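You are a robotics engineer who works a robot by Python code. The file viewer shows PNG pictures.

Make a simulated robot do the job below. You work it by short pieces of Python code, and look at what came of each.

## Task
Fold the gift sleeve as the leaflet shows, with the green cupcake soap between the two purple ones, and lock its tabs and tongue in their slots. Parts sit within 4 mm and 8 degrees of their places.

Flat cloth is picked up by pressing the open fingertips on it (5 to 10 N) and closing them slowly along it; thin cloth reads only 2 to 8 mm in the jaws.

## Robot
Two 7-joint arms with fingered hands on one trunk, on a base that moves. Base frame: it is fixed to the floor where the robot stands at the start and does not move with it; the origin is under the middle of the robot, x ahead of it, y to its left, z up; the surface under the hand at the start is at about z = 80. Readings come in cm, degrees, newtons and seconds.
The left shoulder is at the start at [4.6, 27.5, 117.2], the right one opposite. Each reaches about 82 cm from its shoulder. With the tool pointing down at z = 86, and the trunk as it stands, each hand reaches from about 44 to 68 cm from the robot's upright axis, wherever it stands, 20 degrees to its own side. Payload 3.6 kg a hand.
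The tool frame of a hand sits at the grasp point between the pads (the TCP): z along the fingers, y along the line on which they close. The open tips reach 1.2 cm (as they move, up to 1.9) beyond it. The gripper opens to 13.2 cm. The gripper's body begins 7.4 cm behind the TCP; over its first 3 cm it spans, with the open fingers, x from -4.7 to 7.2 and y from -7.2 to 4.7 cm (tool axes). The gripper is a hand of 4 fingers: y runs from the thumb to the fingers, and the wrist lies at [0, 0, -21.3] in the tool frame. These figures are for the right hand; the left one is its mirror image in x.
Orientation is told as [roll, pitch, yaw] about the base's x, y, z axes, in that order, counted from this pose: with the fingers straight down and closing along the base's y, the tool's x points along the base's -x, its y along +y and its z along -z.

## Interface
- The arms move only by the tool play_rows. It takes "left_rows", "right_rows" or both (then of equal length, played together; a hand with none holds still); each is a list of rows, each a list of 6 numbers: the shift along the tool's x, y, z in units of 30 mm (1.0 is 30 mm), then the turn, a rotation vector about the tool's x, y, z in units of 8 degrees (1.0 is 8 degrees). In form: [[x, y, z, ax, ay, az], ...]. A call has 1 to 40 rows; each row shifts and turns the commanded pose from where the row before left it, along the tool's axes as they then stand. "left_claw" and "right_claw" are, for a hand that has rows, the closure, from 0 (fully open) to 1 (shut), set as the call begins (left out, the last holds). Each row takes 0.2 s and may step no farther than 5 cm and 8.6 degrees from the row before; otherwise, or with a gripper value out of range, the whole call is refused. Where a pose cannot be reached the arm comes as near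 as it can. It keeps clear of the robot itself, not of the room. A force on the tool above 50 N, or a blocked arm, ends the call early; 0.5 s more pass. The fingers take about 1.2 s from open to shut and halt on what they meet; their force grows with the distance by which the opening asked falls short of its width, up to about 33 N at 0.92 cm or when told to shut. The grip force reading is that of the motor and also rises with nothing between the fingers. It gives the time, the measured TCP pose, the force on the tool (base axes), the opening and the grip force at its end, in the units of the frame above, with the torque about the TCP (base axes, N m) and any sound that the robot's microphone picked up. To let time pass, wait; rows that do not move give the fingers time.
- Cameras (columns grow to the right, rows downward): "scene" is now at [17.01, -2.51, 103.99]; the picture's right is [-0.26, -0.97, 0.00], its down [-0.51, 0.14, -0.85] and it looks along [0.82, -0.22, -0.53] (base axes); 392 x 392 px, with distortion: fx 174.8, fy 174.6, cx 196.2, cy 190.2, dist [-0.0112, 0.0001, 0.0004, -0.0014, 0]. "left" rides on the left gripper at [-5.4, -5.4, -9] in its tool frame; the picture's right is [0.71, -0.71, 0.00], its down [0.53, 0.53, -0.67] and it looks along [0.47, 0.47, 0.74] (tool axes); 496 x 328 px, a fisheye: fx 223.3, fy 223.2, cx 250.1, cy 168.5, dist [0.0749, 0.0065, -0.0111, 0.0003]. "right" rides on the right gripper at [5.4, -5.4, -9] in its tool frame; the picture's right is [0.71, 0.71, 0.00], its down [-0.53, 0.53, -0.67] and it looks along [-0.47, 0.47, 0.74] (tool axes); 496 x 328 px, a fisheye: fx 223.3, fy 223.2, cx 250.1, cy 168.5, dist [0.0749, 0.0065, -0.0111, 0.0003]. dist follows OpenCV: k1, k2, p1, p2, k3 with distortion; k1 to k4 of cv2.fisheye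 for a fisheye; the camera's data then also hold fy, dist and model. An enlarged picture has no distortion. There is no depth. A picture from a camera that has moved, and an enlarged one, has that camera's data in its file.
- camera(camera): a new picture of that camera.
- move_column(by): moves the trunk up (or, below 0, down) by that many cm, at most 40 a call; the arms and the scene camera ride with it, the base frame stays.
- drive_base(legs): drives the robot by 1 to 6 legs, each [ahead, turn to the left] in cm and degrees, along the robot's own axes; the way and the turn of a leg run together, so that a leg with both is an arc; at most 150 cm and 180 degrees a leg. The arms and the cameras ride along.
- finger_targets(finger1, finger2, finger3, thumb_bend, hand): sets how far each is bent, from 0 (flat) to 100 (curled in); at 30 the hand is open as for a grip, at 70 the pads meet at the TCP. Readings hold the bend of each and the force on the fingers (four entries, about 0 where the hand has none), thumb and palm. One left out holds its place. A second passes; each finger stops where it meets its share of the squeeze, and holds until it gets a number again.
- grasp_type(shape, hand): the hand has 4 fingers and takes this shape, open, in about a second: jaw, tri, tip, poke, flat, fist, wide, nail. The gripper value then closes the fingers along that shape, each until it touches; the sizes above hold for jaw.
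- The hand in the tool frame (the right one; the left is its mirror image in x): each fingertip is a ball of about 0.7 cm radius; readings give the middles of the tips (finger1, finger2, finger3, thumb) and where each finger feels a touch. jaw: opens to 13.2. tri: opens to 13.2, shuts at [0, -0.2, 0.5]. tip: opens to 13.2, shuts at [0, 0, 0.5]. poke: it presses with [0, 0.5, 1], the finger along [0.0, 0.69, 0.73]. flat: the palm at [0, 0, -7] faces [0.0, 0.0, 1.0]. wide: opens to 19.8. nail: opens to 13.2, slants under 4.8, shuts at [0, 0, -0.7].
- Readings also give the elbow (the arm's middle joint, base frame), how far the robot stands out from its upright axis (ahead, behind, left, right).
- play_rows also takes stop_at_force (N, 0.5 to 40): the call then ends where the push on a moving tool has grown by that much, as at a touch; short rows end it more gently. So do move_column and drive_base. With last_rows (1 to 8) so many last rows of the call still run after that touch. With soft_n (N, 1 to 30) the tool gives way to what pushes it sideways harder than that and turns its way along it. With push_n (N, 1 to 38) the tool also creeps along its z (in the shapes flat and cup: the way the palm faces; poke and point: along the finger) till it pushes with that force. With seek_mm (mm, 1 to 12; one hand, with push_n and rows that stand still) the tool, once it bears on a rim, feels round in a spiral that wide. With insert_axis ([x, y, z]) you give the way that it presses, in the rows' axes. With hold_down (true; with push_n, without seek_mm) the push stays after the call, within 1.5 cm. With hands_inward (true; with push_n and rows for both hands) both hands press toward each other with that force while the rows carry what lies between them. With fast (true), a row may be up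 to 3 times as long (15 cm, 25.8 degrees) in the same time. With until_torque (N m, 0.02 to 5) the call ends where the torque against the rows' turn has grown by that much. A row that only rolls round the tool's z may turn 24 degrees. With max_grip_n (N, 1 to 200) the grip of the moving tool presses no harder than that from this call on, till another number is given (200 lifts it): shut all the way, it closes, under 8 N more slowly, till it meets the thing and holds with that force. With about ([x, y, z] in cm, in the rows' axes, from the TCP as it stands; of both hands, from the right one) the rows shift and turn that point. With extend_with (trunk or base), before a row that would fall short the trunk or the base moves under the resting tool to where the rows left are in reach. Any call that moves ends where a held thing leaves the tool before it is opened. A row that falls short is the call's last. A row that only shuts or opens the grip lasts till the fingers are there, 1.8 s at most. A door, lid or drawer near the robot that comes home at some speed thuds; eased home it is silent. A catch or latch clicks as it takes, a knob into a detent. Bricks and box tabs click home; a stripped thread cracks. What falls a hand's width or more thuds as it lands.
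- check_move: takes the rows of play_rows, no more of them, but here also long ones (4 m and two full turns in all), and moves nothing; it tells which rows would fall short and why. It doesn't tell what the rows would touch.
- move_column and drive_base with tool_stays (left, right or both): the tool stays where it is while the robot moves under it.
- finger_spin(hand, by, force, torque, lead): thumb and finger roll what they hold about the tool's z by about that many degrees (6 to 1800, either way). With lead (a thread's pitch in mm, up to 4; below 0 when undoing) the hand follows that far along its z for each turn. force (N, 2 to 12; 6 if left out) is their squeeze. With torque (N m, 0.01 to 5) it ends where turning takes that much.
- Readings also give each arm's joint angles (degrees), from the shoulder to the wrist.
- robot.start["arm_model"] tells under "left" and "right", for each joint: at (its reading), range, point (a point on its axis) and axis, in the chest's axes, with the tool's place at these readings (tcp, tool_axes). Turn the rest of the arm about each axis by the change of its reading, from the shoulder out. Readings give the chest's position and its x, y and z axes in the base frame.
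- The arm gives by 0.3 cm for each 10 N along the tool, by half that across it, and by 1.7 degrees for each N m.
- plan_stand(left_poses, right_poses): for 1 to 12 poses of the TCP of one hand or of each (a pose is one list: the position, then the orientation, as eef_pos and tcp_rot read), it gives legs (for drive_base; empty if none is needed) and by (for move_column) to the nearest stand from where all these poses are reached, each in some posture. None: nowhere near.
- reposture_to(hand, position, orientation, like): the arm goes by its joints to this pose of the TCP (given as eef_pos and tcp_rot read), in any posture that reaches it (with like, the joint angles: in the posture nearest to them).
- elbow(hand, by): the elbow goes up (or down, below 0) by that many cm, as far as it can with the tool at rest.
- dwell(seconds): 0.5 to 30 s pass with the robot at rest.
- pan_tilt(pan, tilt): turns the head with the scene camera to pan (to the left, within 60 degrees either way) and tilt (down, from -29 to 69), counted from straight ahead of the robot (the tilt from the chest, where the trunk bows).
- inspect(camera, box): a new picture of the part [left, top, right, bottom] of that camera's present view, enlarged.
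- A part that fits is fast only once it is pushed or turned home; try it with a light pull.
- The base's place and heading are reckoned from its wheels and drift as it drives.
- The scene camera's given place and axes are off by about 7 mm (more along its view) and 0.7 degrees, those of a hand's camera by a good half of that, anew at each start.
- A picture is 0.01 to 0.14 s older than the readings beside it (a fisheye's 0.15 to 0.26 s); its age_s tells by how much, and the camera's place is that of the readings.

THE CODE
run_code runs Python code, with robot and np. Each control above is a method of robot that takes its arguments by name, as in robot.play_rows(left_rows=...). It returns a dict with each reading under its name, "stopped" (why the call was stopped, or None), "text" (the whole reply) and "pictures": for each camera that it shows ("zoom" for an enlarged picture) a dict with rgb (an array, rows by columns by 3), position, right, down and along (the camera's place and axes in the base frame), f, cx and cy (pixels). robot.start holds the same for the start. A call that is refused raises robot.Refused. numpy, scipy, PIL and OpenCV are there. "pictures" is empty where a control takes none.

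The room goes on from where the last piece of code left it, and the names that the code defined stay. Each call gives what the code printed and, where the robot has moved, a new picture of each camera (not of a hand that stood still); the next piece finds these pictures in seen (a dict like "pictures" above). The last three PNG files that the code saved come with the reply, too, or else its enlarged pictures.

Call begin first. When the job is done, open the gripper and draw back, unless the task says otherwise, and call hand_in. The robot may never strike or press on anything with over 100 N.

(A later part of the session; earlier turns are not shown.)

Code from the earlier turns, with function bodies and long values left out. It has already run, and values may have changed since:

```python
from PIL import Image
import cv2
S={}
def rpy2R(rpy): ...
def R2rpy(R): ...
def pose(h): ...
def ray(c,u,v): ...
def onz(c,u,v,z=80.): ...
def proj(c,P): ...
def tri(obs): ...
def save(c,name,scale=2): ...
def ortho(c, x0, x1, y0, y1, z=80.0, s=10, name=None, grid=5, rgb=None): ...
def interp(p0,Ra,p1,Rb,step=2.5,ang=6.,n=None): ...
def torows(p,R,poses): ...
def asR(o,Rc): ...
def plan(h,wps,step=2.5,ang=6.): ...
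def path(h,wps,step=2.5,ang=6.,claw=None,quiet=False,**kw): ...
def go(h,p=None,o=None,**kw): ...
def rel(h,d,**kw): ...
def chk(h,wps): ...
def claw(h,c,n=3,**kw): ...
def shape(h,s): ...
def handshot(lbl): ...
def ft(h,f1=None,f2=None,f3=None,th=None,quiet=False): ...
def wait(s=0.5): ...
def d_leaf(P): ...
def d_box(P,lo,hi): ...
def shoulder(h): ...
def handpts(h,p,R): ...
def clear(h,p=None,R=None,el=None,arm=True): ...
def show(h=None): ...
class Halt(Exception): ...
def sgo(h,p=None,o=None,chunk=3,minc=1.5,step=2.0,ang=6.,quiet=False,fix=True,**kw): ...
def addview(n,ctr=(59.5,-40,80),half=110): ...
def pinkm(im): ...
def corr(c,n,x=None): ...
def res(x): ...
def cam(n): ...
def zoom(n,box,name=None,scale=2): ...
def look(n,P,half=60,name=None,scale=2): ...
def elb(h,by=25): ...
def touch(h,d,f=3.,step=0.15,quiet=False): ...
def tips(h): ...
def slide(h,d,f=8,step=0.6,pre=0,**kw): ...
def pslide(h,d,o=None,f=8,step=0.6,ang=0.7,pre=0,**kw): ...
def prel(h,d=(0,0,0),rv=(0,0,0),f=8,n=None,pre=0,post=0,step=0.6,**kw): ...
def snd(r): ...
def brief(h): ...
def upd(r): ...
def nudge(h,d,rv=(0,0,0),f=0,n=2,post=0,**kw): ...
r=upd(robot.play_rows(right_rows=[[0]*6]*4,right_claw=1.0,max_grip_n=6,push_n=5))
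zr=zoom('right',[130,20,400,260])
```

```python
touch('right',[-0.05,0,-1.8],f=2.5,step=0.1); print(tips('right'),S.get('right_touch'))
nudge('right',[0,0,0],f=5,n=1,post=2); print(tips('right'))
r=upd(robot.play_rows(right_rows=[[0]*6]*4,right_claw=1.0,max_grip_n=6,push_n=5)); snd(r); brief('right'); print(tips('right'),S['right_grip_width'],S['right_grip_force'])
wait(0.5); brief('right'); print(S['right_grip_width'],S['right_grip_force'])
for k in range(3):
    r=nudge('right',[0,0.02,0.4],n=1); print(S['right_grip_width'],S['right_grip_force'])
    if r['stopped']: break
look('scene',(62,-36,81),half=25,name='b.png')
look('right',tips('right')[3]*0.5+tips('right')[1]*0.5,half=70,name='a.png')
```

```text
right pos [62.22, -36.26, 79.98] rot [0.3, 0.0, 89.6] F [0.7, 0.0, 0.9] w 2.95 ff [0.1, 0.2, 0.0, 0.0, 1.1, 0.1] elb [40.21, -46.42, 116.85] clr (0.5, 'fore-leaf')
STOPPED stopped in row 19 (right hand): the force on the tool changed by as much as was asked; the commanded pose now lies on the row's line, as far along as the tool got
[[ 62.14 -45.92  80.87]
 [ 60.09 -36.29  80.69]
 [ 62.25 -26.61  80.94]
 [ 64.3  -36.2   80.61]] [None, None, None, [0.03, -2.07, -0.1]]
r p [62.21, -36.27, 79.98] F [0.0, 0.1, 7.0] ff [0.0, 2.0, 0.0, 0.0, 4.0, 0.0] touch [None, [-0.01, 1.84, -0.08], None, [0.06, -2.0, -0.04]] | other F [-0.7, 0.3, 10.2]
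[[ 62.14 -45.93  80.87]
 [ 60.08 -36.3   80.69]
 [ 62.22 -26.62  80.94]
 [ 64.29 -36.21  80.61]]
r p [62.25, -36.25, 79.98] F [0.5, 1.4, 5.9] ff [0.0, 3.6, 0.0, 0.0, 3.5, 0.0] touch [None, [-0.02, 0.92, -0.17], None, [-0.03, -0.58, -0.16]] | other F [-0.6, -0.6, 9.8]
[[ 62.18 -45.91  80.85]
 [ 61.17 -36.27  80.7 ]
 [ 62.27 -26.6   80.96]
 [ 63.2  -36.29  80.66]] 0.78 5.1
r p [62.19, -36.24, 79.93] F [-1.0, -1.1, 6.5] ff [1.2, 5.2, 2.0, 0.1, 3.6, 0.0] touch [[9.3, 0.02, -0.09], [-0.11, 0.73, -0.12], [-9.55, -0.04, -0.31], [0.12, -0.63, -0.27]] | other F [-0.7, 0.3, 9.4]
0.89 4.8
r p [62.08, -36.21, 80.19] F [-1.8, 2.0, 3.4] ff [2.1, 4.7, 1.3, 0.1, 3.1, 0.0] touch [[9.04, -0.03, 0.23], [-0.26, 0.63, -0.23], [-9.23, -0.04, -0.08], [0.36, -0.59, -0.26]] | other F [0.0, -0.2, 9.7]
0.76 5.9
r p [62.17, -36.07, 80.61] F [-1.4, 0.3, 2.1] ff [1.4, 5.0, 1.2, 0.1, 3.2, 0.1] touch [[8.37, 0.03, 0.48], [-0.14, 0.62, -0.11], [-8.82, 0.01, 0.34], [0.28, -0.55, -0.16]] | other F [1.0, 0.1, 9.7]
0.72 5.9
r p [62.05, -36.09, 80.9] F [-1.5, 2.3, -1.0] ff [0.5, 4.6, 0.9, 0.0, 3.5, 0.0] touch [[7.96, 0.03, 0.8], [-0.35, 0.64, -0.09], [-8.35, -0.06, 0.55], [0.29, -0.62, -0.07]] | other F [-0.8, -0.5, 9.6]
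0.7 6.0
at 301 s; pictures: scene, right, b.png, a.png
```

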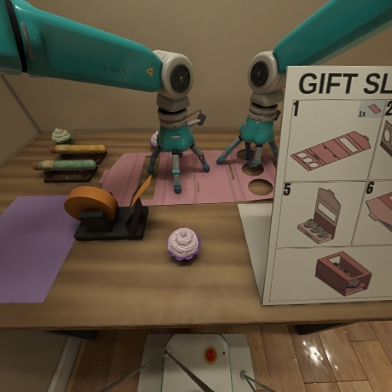

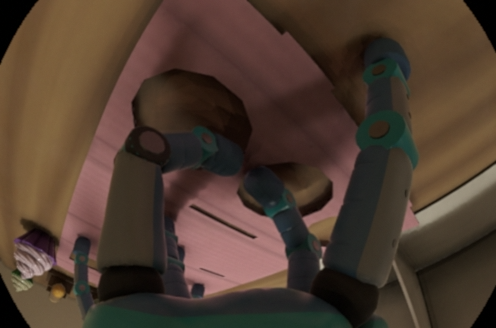

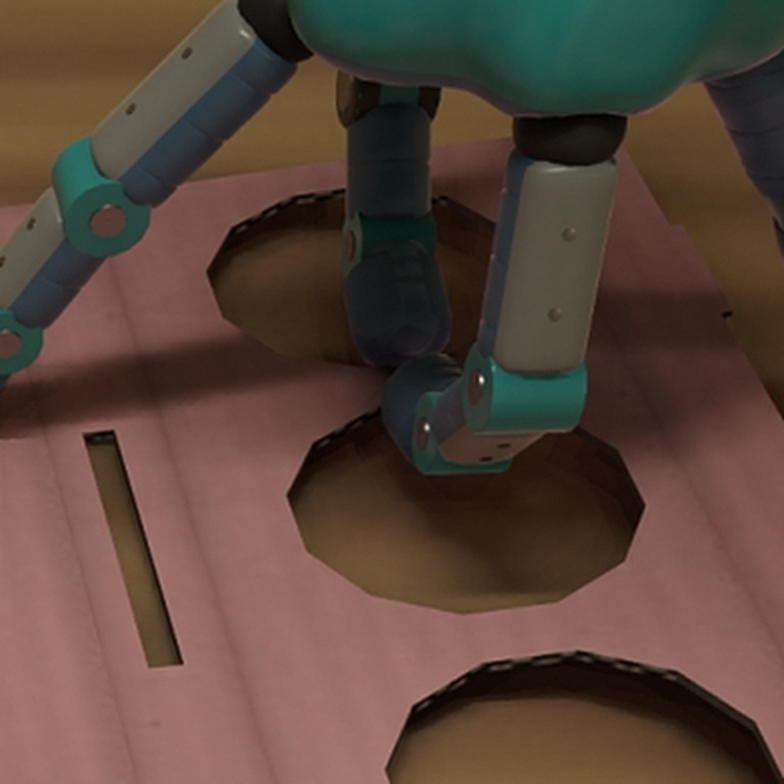

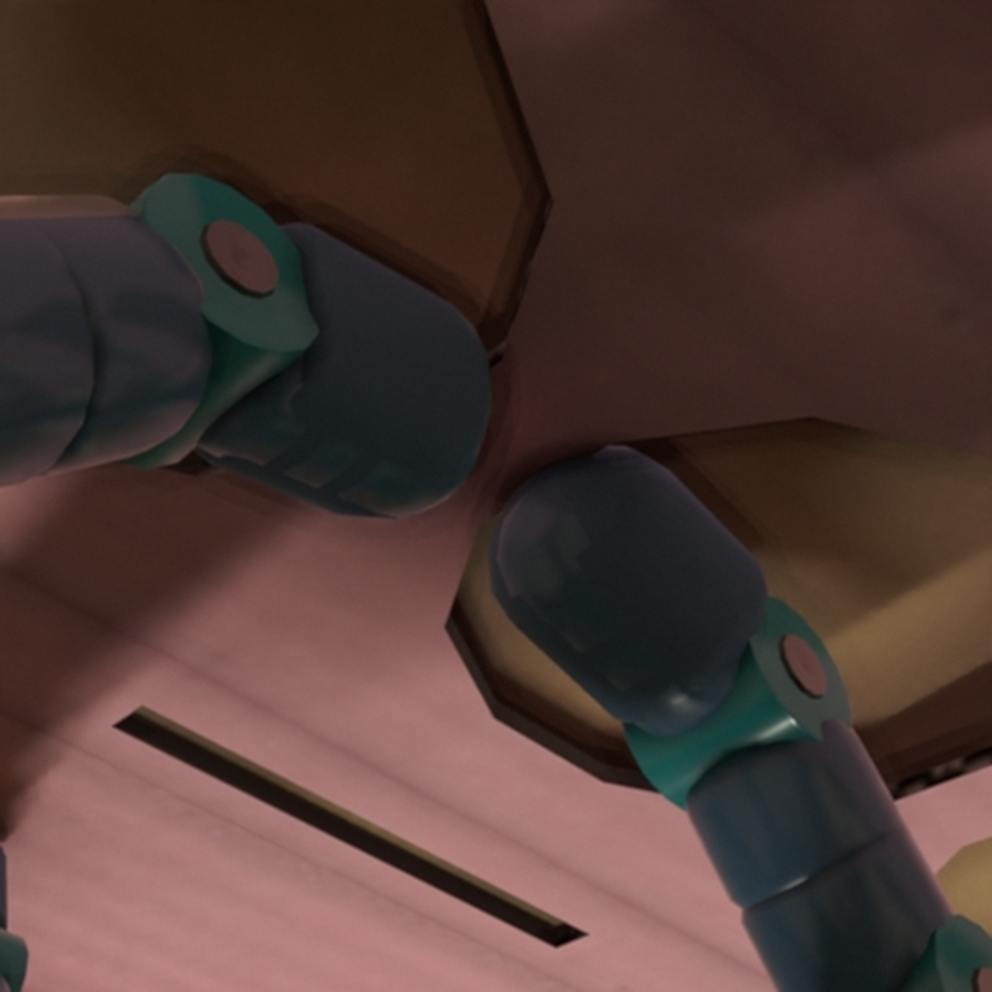

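```python
def arcp(th,r=6.65): return np.array([0,r*(1-np.cos(np.radians(th))),r*np.sin(np.radians(th))])
th0=8
for th in [12,16,20,24]:
    r=nudge('right',arcp(th)-arcp(th0),n=2); th0=th; print('   ',th,S['right_grip_width'],S['right_grip_force'],clear('right'))
    if r['stopped']: break
wait(1.5); print(S['right_mean force'],S['left_mean force'])
zs=look('scene',(55,-34,82),half=40,name='b.png')
```

```text
r p [62.17, -36.12, 81.28] F [-1.9, 2.1, -1.2] ff [0.1, 4.4, 0.1, 0.0, 3.5, 0.1] touch [None, [-0.19, 0.6, -0.15], None, [0.3, -0.64, -0.1]] | other F [-0.7, 0.8, 10.6]
    12 0.65 5.9 (2.0, 'fore-leaf')
r p [62.23, -36.07, 81.89] F [-0.7, 1.3, -1.4] ff [0.1, 3.9, 0.0, 0.0, 3.9, 0.0] touch [None, [-0.34, 0.61, 0.15], None, [0.31, -0.67, -0.07]] | other F [-1.6, 1.0, 10.0]
    16 0.64 6.5 (2.5, 'fore-leaf')
r p [62.08, -36.04, 82.27] F [0.1, -1.1, -0.5] ff [0.0, 5.4, 0.1, 0.0, 4.8, 0.1] touch [None, [-0.11, 0.6, -0.05], None, [0.36, -0.6, -0.08]] | other F [-0.6, 0.1, 9.3]
    20 0.61 5.7 (2.6, 'fore-leaf')
r p [62.19, -35.77, 82.57] F [0.2, -0.8, -0.7] ff [0.0, 5.3, 0.0, 0.0, 4.6, 0.0] touch [None, [-0.02, 0.6, 0.04], None, [0.34, -0.65, -0.08]] | other F [-0.1, -0.1, 9.3]
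    24 0.61 6.0 (3.0, 'fore-leaf')
[-0.79, -1.85, -1.07] [0.02, 0.37, 9.35]
at 306 s; pictures: scene, right, b.png
```

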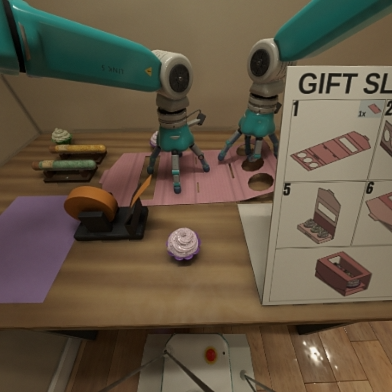

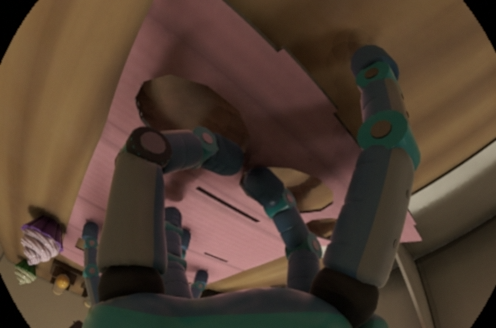

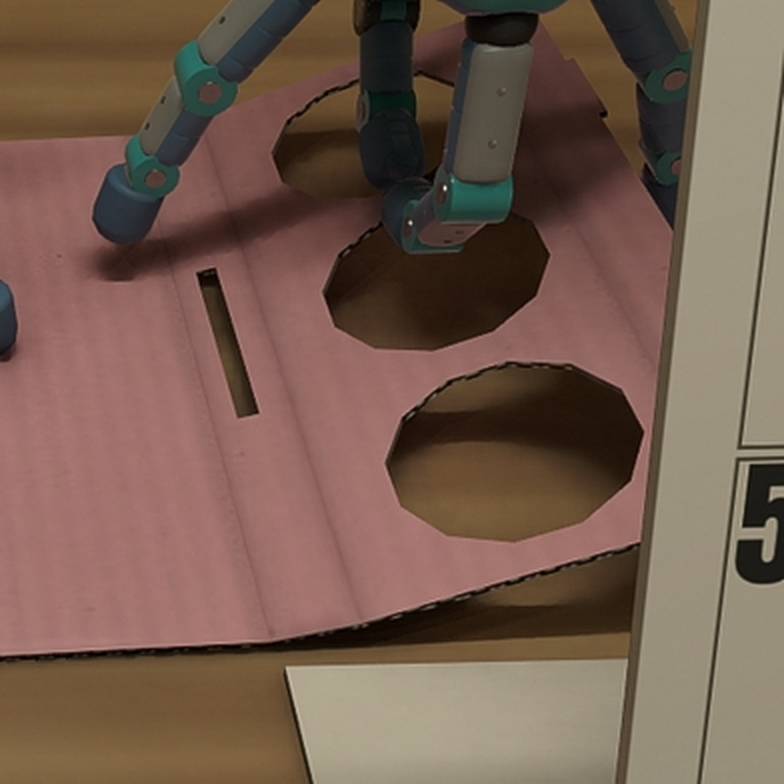

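```python
def onx(c,u,v,x):
    o,d=ray(c,u,v); return o+d*(x-o[0])/d[0]
def prof(c,x,y0,y1,z0=79,z1=96,s=40,name=None,grid=1):
    zs_=np.arange(z1,z0,-1/s); ys=np.arange(y1,y0,-1/s)
    Z,Y=np.meshgrid(zs_,ys,indexing='ij'); P=np.stack([np.full(Z.size,x),Y.ravel(),Z.ravel()],1)
    q=proj(c,P).astype(np.float32); q[((P-np.array(c['position']))@np.array(c['along']))<=0.1]=-10
    im=cv2.remap(c['rgb'],q[:,0].reshape(Z.shape),q[:,1].reshape(Z.shape),cv2.INTER_CUBIC)
    im=np.clip(im.astype(float)*1.3,0,255).astype(np.uint8); ov=im.copy()
    for z in np.arange(np.ceil(z0),z1,grid): r=int(round((z1-z)*s)); cv2.line(ov,(0,r),(im.shape[1],r),(0,255,255),1)
    for y in np.arange(np.ceil(y0),y1,grid): r=int(round((y1-y)*s)); cv2.line(ov,(r,0),(r,im.shape[0]),(0,255,255),1)
    im=cv2.addWeighted(im,0.82,ov,0.18,0)
    for z in np.arange(np.ceil(z0),z1,grid): r=int(round((z1-z)*s)); cv2.putText(im,'%g'%z,(2,r-2),0,0.4,(255,255,0),1)
    for y in np.arange(np.ceil(y0),y1,grid): r=int(round((y1-y)*s)); cv2.putText(im,'%g'%y,(r+2,12),0,0.4,(255,255,0),1)
    if name: Image.fromarray(im).save(name)
    return im
for th in [28,32,36]:
    r=nudge('right',arcp(th)-arcp(th0)+[0,-0.08,0],n=2); th0=th; print('   ',th,S['right_grip_width'],S['right_grip_force'],clear('right'))
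    if r['stopped'] or S['right_finger forces'][0]>0.6: break
wait(1); print(S['right_mean force'],S['left_mean force'])
zs=look('scene',(55,-33,83),half=45,name='b.png')
prof(zs,48.05,-42,-22,79,90,s=45,name='a.png')
```

```text
r p [62.32, -35.79, 83.09] F [-0.8, -1.0, -2.2] ff [0.1, 5.5, 0.0, 0.0, 4.4, 0.0] touch [None, [0.12, 0.57, -0.01], None, [0.35, -0.65, -0.15]] | other F [-0.2, 0.4, 8.7]
    28 0.61 6.4 (3.5, 'fore-leaf')
r p [62.2, -35.46, 83.43] F [-1.2, -1.8, -1.2] ff [0.1, 5.4, 0.1, 0.1, 4.5, 0.1] touch [None, [0.12, 0.55, 0.06], None, [0.26, -0.64, -0.1]] | other F [-0.4, 0.5, 9.0]
    32 0.58 5.9 (3.6, 'fore-leaf')
r p [62.19, -35.23, 83.74] F [-1.5, -1.3, -0.9] ff [0.1, 5.4, 0.0, 0.1, 4.4, 0.0] touch [None, [0.15, 0.6, -0.02], None, [0.23, -0.61, -0.08]] | other F [0.7, 0.5, 9.4]
    36 0.57 6.0 (3.8, 'fore-leaf')
[-1.09, -1.75, -0.86] [0.1, 0.65, 9.76]
at 309 s; pictures: scene, right, b.png, a.png
```

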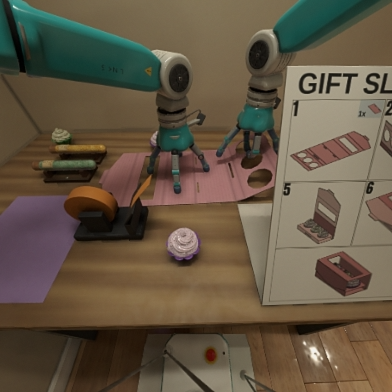

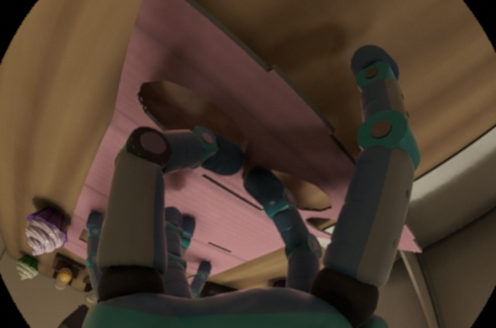

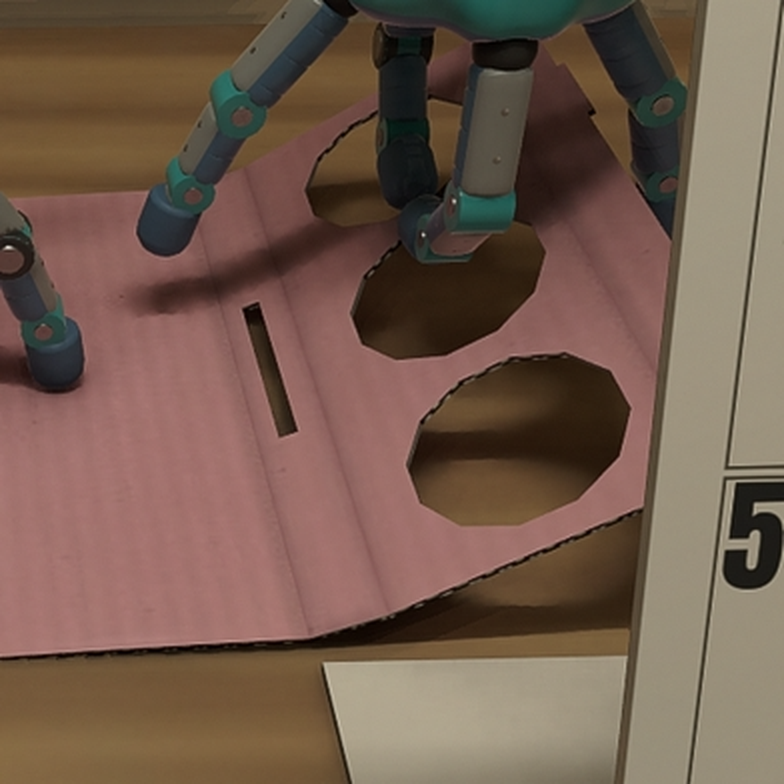

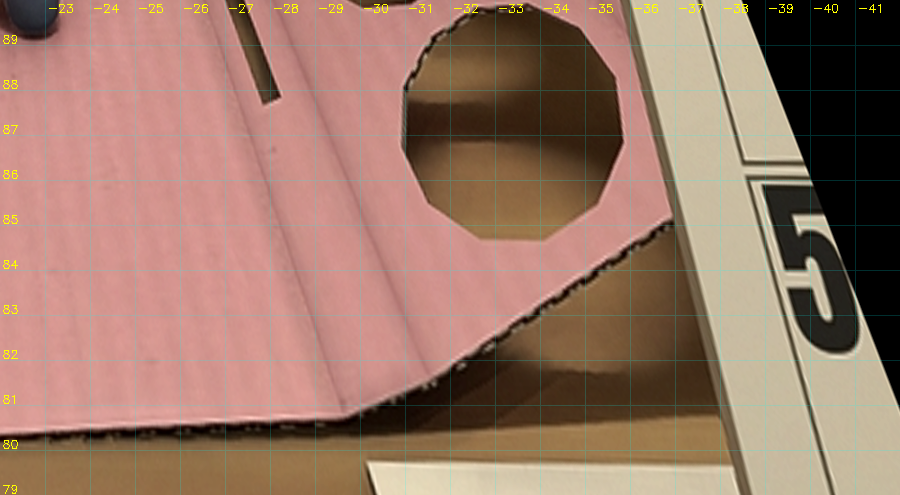

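```python
for th in [30,24,18]:
    r=nudge('right',arcp(th)-arcp(th0),n=2); th0=th; wait(1); print('   ',th,S['right_grip_width'],S['right_mean force'])
claw('right',0.8,n=4); wait(1); print(S['right_mean force'])
zs=look('scene',(55,-33,83),half=45,name='b.png')
prof(zs,48.05,-42,-22,79,90,s=45,name='a.png')
```

```text
r p [62.16, -35.65, 83.1] F [1.2, 1.2, -1.0] ff [0.0, 4.4, 0.1, 0.0, 5.6, 0.0] touch [None, [0.31, 0.51, -0.04], None, [0.31, -0.65, 0.0]] | other F [-0.3, 0.0, 10.6]
    30 0.56 [0.8, 1.17, -1.67]
r p [62.22, -35.81, 82.57] F [-0.4, 0.9, -1.1] ff [0.1, 4.9, 0.0, 0.0, 4.7, 0.0] touch [None, [0.17, 0.54, -0.1], None, [0.36, -0.58, -0.08]] | other F [-0.3, 0.0, 9.8]
    24 0.55 [-0.62, 1.19, -1.51]
r p [62.24, -36.18, 81.94] F [-0.5, 2.6, -1.9] ff [0.1, 5.1, 0.1, 0.1, 4.5, 0.0] touch [None, [0.26, 0.5, -0.09], None, [0.34, -0.6, 0.04]] | other F [-0.4, -0.4, 10.0]
    18 0.56 [-0.63, 1.49, -1.0]
right pos [62.24, -36.21, 81.95] rot [0.5, 0.1, 89.7] F [0.6, 0.6, -0.6] w 2.59 ff [0.0, 0.1, 0.0, 0.0, 0.1, 0.0] elb [40.54, -47.32, 118.95] clr (2.3, 'fore-leaf')
[0.05, -0.02, 0.05]
at 318 s; pictures: scene, right, b.png, a.png
```

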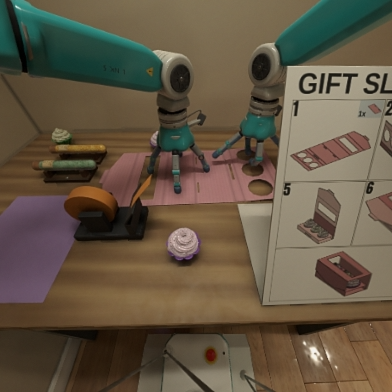

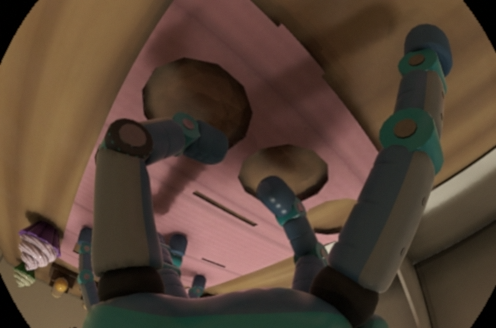

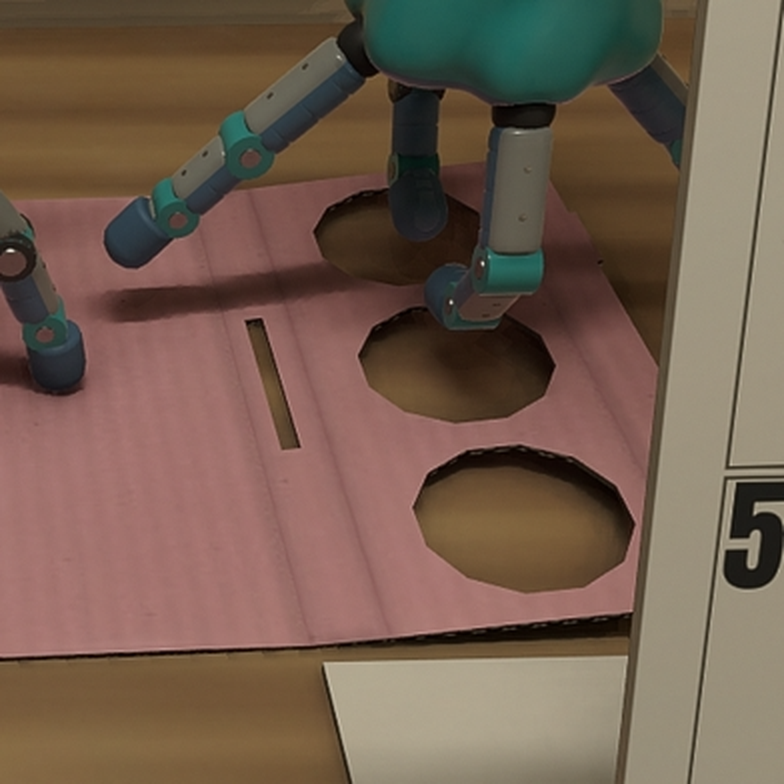

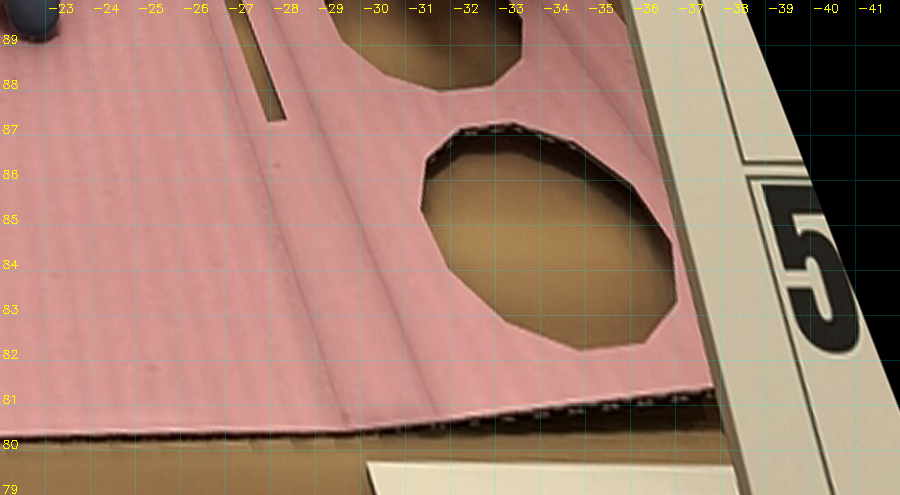

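```python
nudge('right',[0,0,3.5],n=3)
sgo('right',[61,-42,88],[0,0,90],minc=1.0)
sgo('right',[61,-42,88],[0,0,0],minc=1.0)
upd(robot.play_rows(right_rows=[[0]*6],max_grip_n=200,right_claw=0.5))
shape('right','jaw'); wait(0.5)
ft('right',100,55,0,66); wait(1.5); print(S['right_fingertips'],S['right_bend'],S['right_finger forces'])
def tipgo(h,i,P,o,**kw):
    R=asR(o,pose(h)[1]); sgo(h,np.array(P,float)-R@np.array(S[h+'_fingertips'][i]),R,**kw); print(tips(h))
tipgo('right',3,[62.25,-43.6,83.5],[12,0,0],minc=1.0)
elb('right',8)
zs=look('scene',(62,-38,83),half=30,name='b.png')
look('right',(62,-41.5,81),half=70,name='a.png')
```

```text
r p [61.99, -36.2, 85.43] F [0.7, 0.4, -0.2] ff [0.1, 0.1, 0.0, 0.0, 0.0, 0.1] touch None | other F [-0.3, 0.0, 10.8]
right pos [61.01, -41.95, 88.03] rot [-0.2, -0.1, 90.2] F [0.4, 0.4, 0.0] w 2.59 ff [0.0, 0.0, 0.0, 0.1, 0.0, 0.1] elb [40.58, -53.64, 126.53] clr (7.5, 'fore-leaf')
right pos [61.08, -41.97, 87.82] rot [0.0, 0.2, -0.1] F [1.0, -0.3, -0.2] w 2.59 ff [0.0, 0.1, 0.0, 0.0, 0.1, 0.0] elb [40.67, -52.83, 126.75] clr (7.5, 'hand-leaf')
right jaw tips [[7.49, -0.02, 0.43], [0.07, 7.23, 0.55], [-7.43, -0.06, 0.56], [0.03, -7.15, 0.58]] bend [29.0, 30.0, 29.0, 32.0] w 12.69
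right tips [[1.37, -0.05, 0.4], [0.01, 3.64, 0.79], [-9.79, -0.03, -1.17], [0.04, -1.26, 0.47]] bend [67.0, 52.0, 1.0, 66.0] ff [0.1, 0.0, 0.0, 0.1, 0.0, 0.0]
[[-1.65, -0.03, -3.8], [0.0, 3.24, 0.65], [-9.79, -0.03, -1.17], [0.04, -1.26, 0.47]] [99.0, 55.0, 0.0, 66.0] [0.1, 0.1, 0.0, 0.0, 0.1, 0.1]
right pos [62.15, -42.71, 84.24] rot [12.1, 0.0, 0.0] F [0.7, -0.6, 0.2] w 3.44 ff [0.1, 0.0, 0.0, 0.1, 0.1, 0.1] elb [40.08, -56.39, 121.38] clr (3.9, 'fore-leaf')
[[ 63.91 -43.55  88.01]
 [ 62.15 -39.41  84.28]
 [ 71.94 -42.98  85.38]
 [ 62.11 -43.84  83.52]]
right pos [62.12, -42.68, 84.2] rot [12.1, 0.0, 0.0] F [0.0, -0.5, 0.3] w 3.44 ff [0.1, 0.0, 0.0, 0.0, 0.1, 0.0] elb [40.89, -52.29, 123.98] clr (5.3, 'fore-leaf')
[89.5, 27.6, -136.8, 54.6, 158.5, -42.2, -83.5]
at 336 s; pictures: scene, right, b.png, a.png
```

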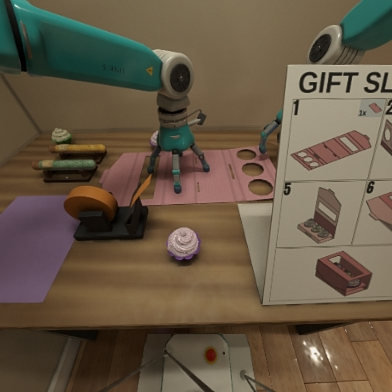

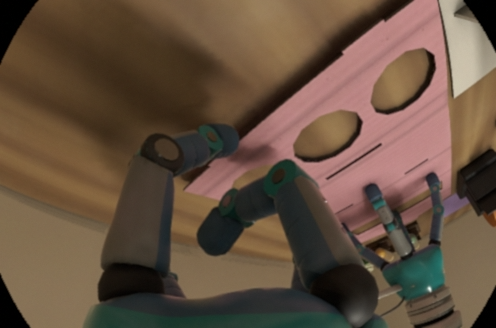

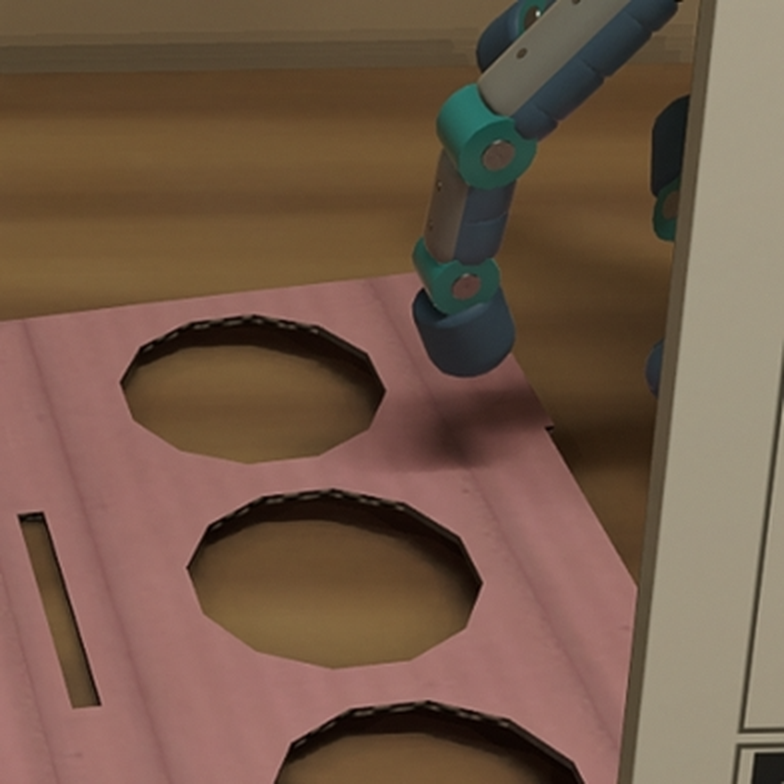

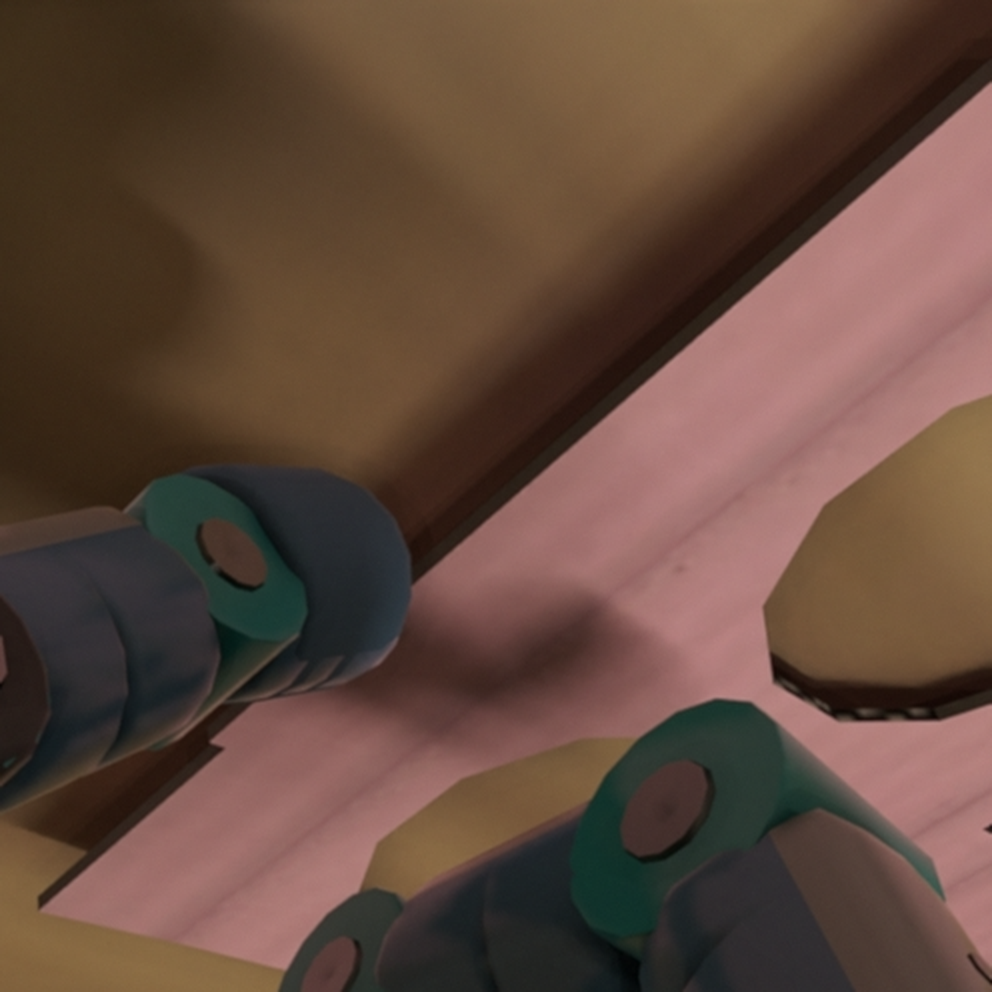

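```python
zr=look('right',(62,-41.5,81),half=70)
for uv in [(45,908),(40,903),(222,747)]: print(onx(zr,uv[0]/2,uv[1]/2,69.55 if uv[0]<100 else 65.8))
zs=look('scene',(62,-38,83),half=30)
print(onx(zs,552/2,426/2,62.95))
tipgo('right',3,[62.25,-43.4,81.2],[15,0,0],minc=0.3)
touch('right',[0,0,-0.9],f=2,step=0.08); print(tips('right'),S.get('right_touch'))
look('right',(62,-41.5,81),half=70,name='a.png')
```

```text
[ 69.55 -41.89  81.48]
[ 69.55 -41.96  81.43]
[ 65.8  -42.09  81.59]
[ 62.95 -41.96  81.73]
right pos [62.27, -42.2, 82.03] rot [14.6, 0.1, 0.0] F [0.3, 0.0, 0.0] w 3.44 ff [0.0, 0.0, 0.0, 0.0, 0.0, 0.0] elb [40.6, -52.75, 121.04] clr (3.2, 'fore-leaf')
[[ 64.04 -43.2   85.75]
 [ 62.27 -38.9   82.22]
 [ 72.06 -42.52  83.14]
 [ 62.23 -43.3   81.26]]
right pos [62.33, -42.27, 81.25] rot [14.6, 0.1, 0.0] F [0.1, 0.3, 0.6] w 2.96 ff [0.0, 0.3, 0.0, 0.1, 0.0, 0.0] elb [39.55, -54.8, 118.59] clr (1.3, 'fore-leaf')
STOPPED stopped in row 12 (right hand): the force on the tool changed by as much as was asked; the commanded pose now lies on the row's line, as far along as the tool got
[[ 64.1  -43.27  84.97]
 [ 62.35 -39.02  81.58]
 [ 72.12 -42.59  82.36]
 [ 62.32 -43.18  80.88]] None
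at 340 s; pictures: scene, right, a.png
```

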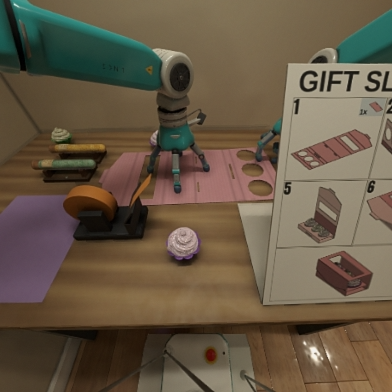

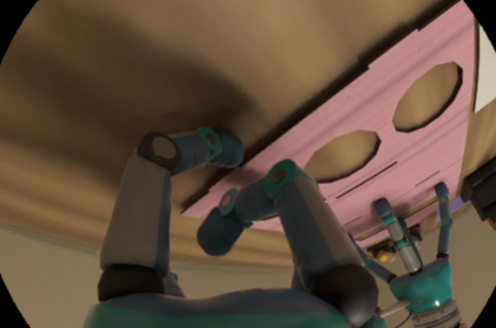

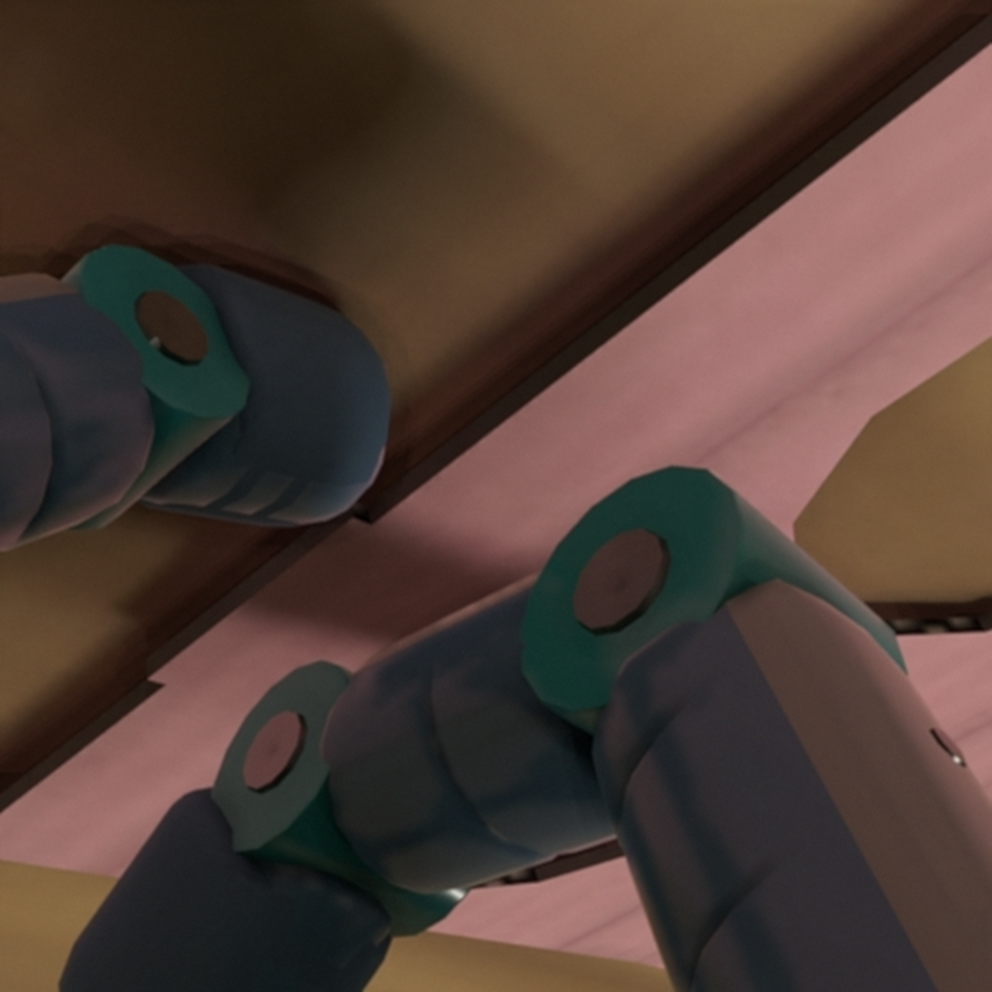

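```python
ft('right',f2=40); wait(0.5); print(tips('right'))
for k in range(6):
    nudge('right',[0,0.28,0.0],n=1)
    if np.linalg.norm(S['right_contact_force'])>4: break
print(tips('right'))
zs=look('scene',(62,-38,83),half=30,name='b.png')
look('right',(62,-41.5,81),half=70,name='a.png')
```

```text
right tips [[-1.76, -0.03, -3.86], [-0.07, 5.53, 0.63], [-9.79, -0.03, -1.17], [0.05, -1.01, 0.47]] bend [100.0, 40.0, 0.0, 67.0] ff [0.1, 0.0, 0.0, 0.0, 8.2, 0.0]
[[ 64.18 -43.08  85.43]
 [ 62.51 -36.55  82.53]
 [ 72.22 -42.38  82.87]
 [ 62.51 -43.53  80.88]]
r p [62.45, -42.14, 81.48] F [0.5, -1.7, 4.7] ff [0.0, 0.0, 0.1, 0.0, 4.8, 0.1] touch [None, None, None, [-0.06, -0.64, 1.3]] | other F [-0.8, 0.3, 11.0]
[[ 64.2  -43.15  85.21]
 [ 62.53 -36.63  82.27]
 [ 72.24 -42.48  82.62]
 [ 62.41 -42.56  80.76]]
at 343 s; pictures: scene, right, b.png, a.png
```

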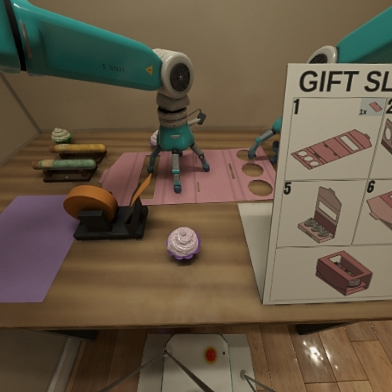

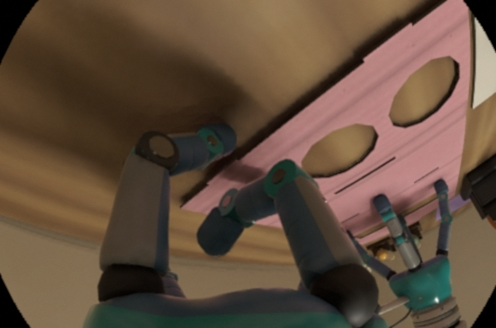

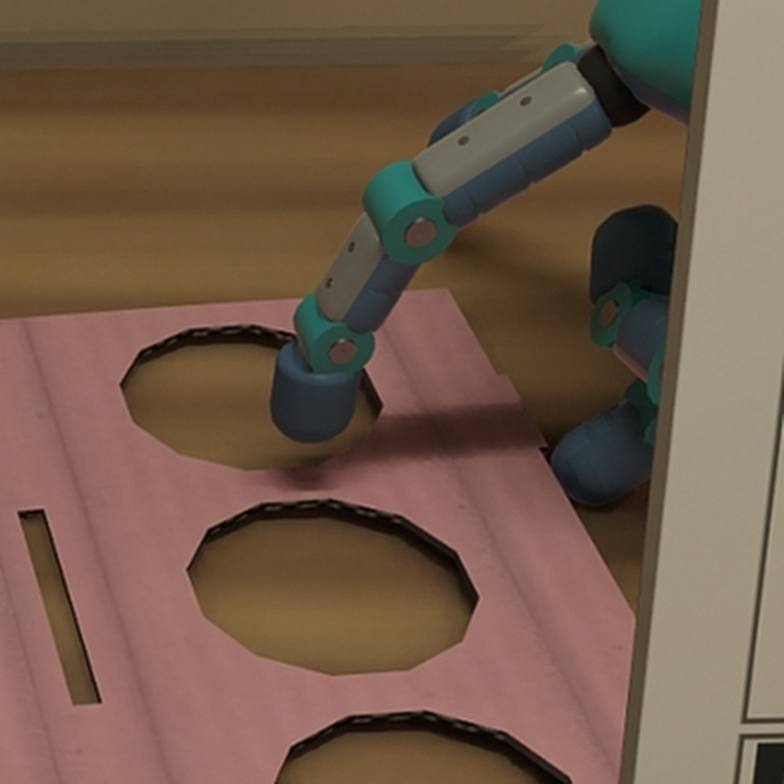

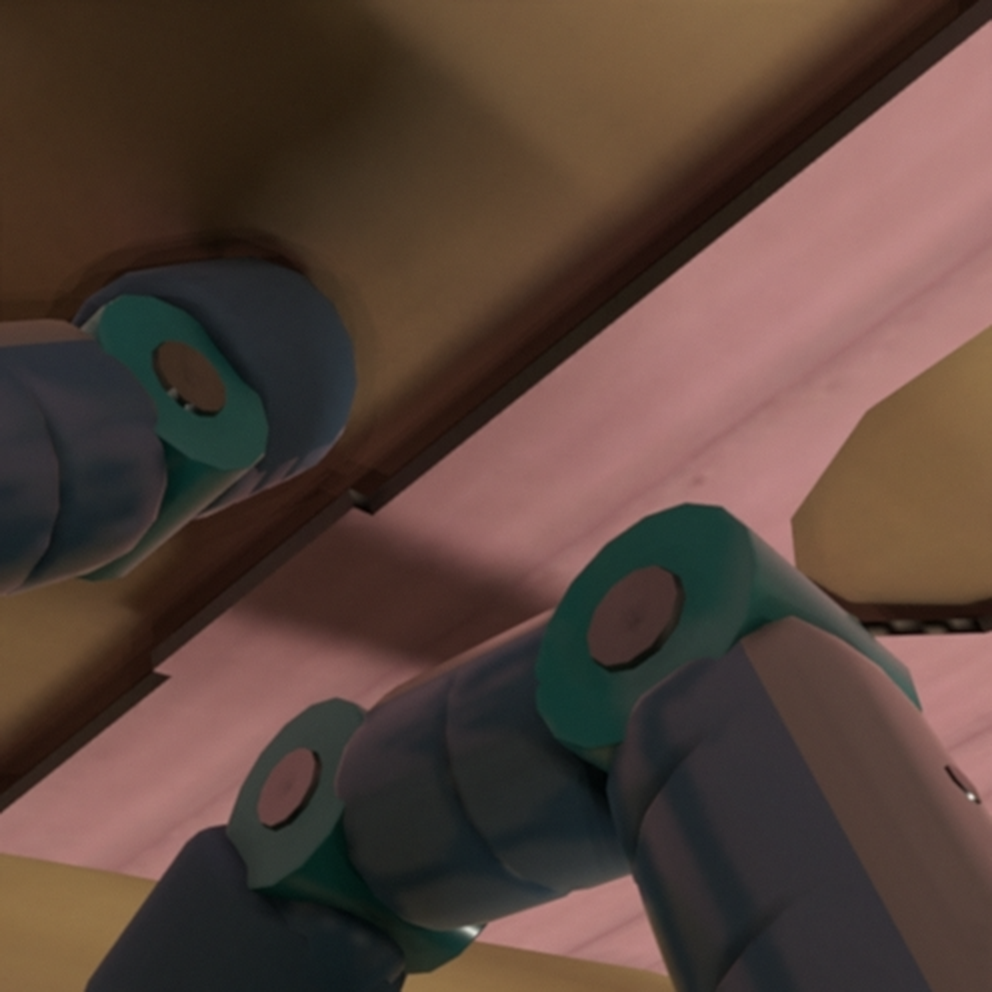

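```python
nudge('right',[0,0,0.12],n=1,post=1); print(tips('right')[3])
for k in range(5):
    nudge('right',[0,0.25,0.0],n=1); print('    ',tips('right')[3])
    if np.linalg.norm(S['right_contact_force'])>6: break
zs=look('scene',(62,-38,83),half=30,name='b.png')
look('right',(62,-41.5,81),half=70,name='a.png')
```

```text
r p [62.36, -42.04, 81.59] F [-2.4, -1.5, 9.3] ff [0.0, 0.0, 0.1, 0.0, 9.5, 0.1] touch [None, None, None, [0.16, -2.05, 1.08]] | other F [0.2, -0.7, 7.3]
[ 62.36 -43.81  80.76]
r p [62.37, -41.97, 81.81] F [-2.8, -3.6, 11.8] ff [0.0, 0.0, 0.0, 0.0, 11.9, 0.1] touch [None, None, None, [0.1, -1.91, 1.27]] | other F [1.2, -0.5, 10.2]
     [ 62.47 -43.59  80.81]
at 344 s; pictures: scene, right, b.png, a.png
```

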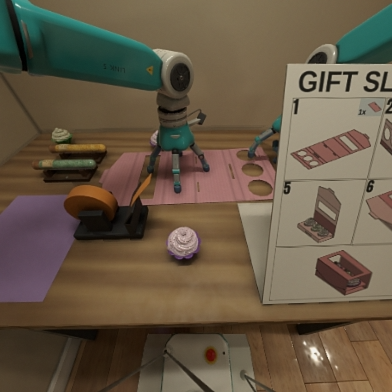

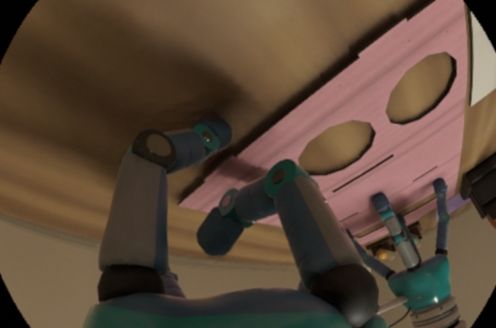

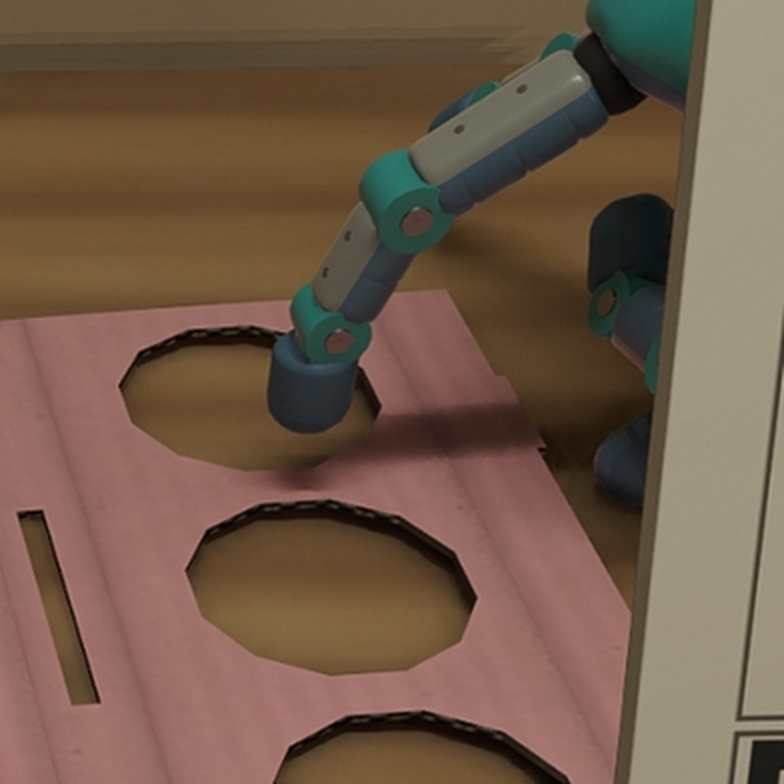

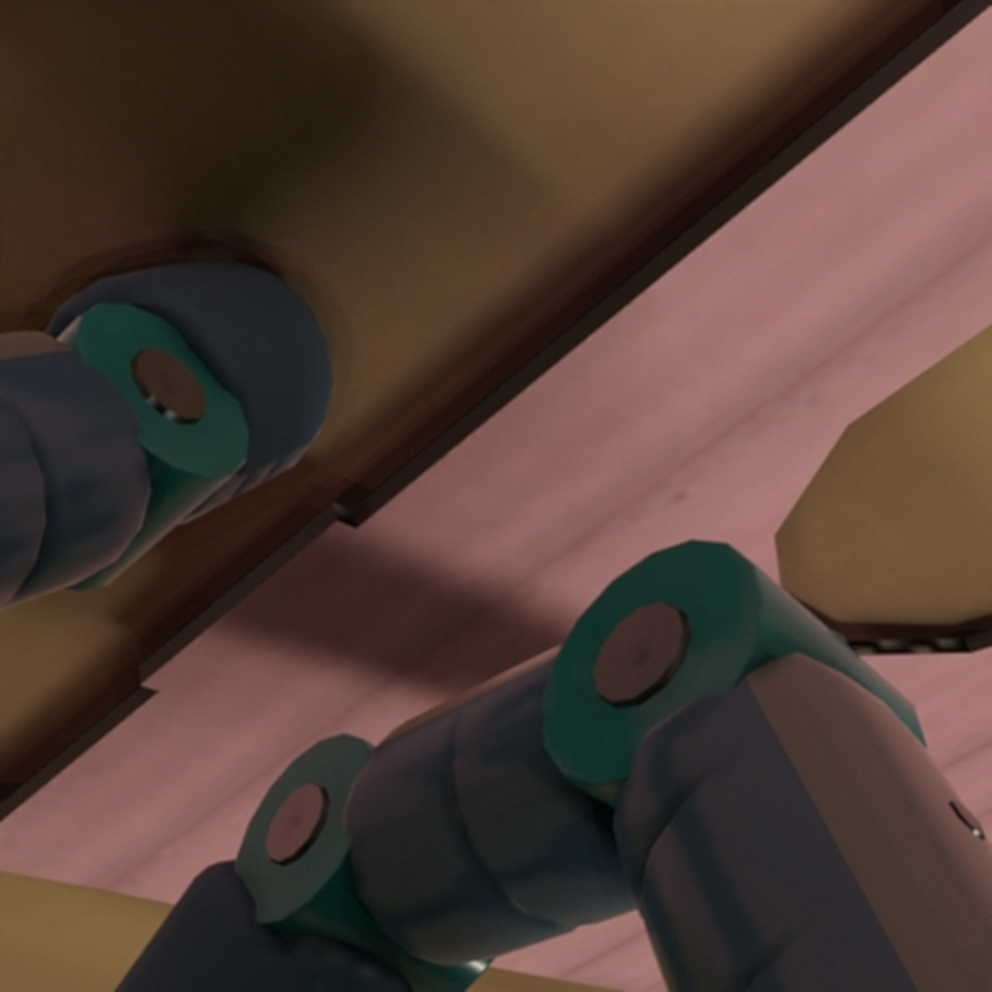

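```python
nudge('right',[0,-0.3,1.0],n=2,post=2); print(tips('right')[3],S['right_fingertips'],S['right_bend'])
ft('right',100,40,0,66); wait(1); print(tips('right')[3],S['right_fingertips'],S['right_bend'])
zs=look('scene',(62,-38,83),half=30,name='b.png')
zr=look('right',(66,-41.5,81),half=70,name='a.png')
print(onx(zs,543/2,447/2,62.95))
```

```text
r p [62.26, -42.07, 82.35] F [-1.7, -0.5, 5.3] ff [0.0, 0.0, 0.0, 0.0, 4.8, 0.0] touch [None, None, None, [-0.03, -2.63, 1.76]] | other F [1.1, -1.3, 9.1]
[ 62.21 -44.02  80.66] [[-1.76, -0.03, -3.86], [-0.07, 5.53, 0.63], [-9.79, -0.03, -1.17], [0.05, -2.32, 1.13]] [100.0, 40.0, 0.0, 67.0]
right tips [[-1.76, -0.03, -3.86], [-0.07, 5.53, 0.63], [-9.79, -0.03, -1.17], [0.06, -2.73, 1.14]] bend [100.0, 40.0, 0.0, 64.0] ff [0.0, 0.1, 0.1, 0.0, 5.3, 0.0]
[ 62.29 -44.61  80.81] [[-1.76, -0.03, -3.86], [-0.07, 5.53, 0.63], [-9.79, -0.03, -1.17], [0.06, -2.73, 1.14]] [100.0, 40.0, 0.0, 64.0]
[ 62.95 -41.95  81.08]
at 348 s; pictures: scene, right, b.png, a.png
```

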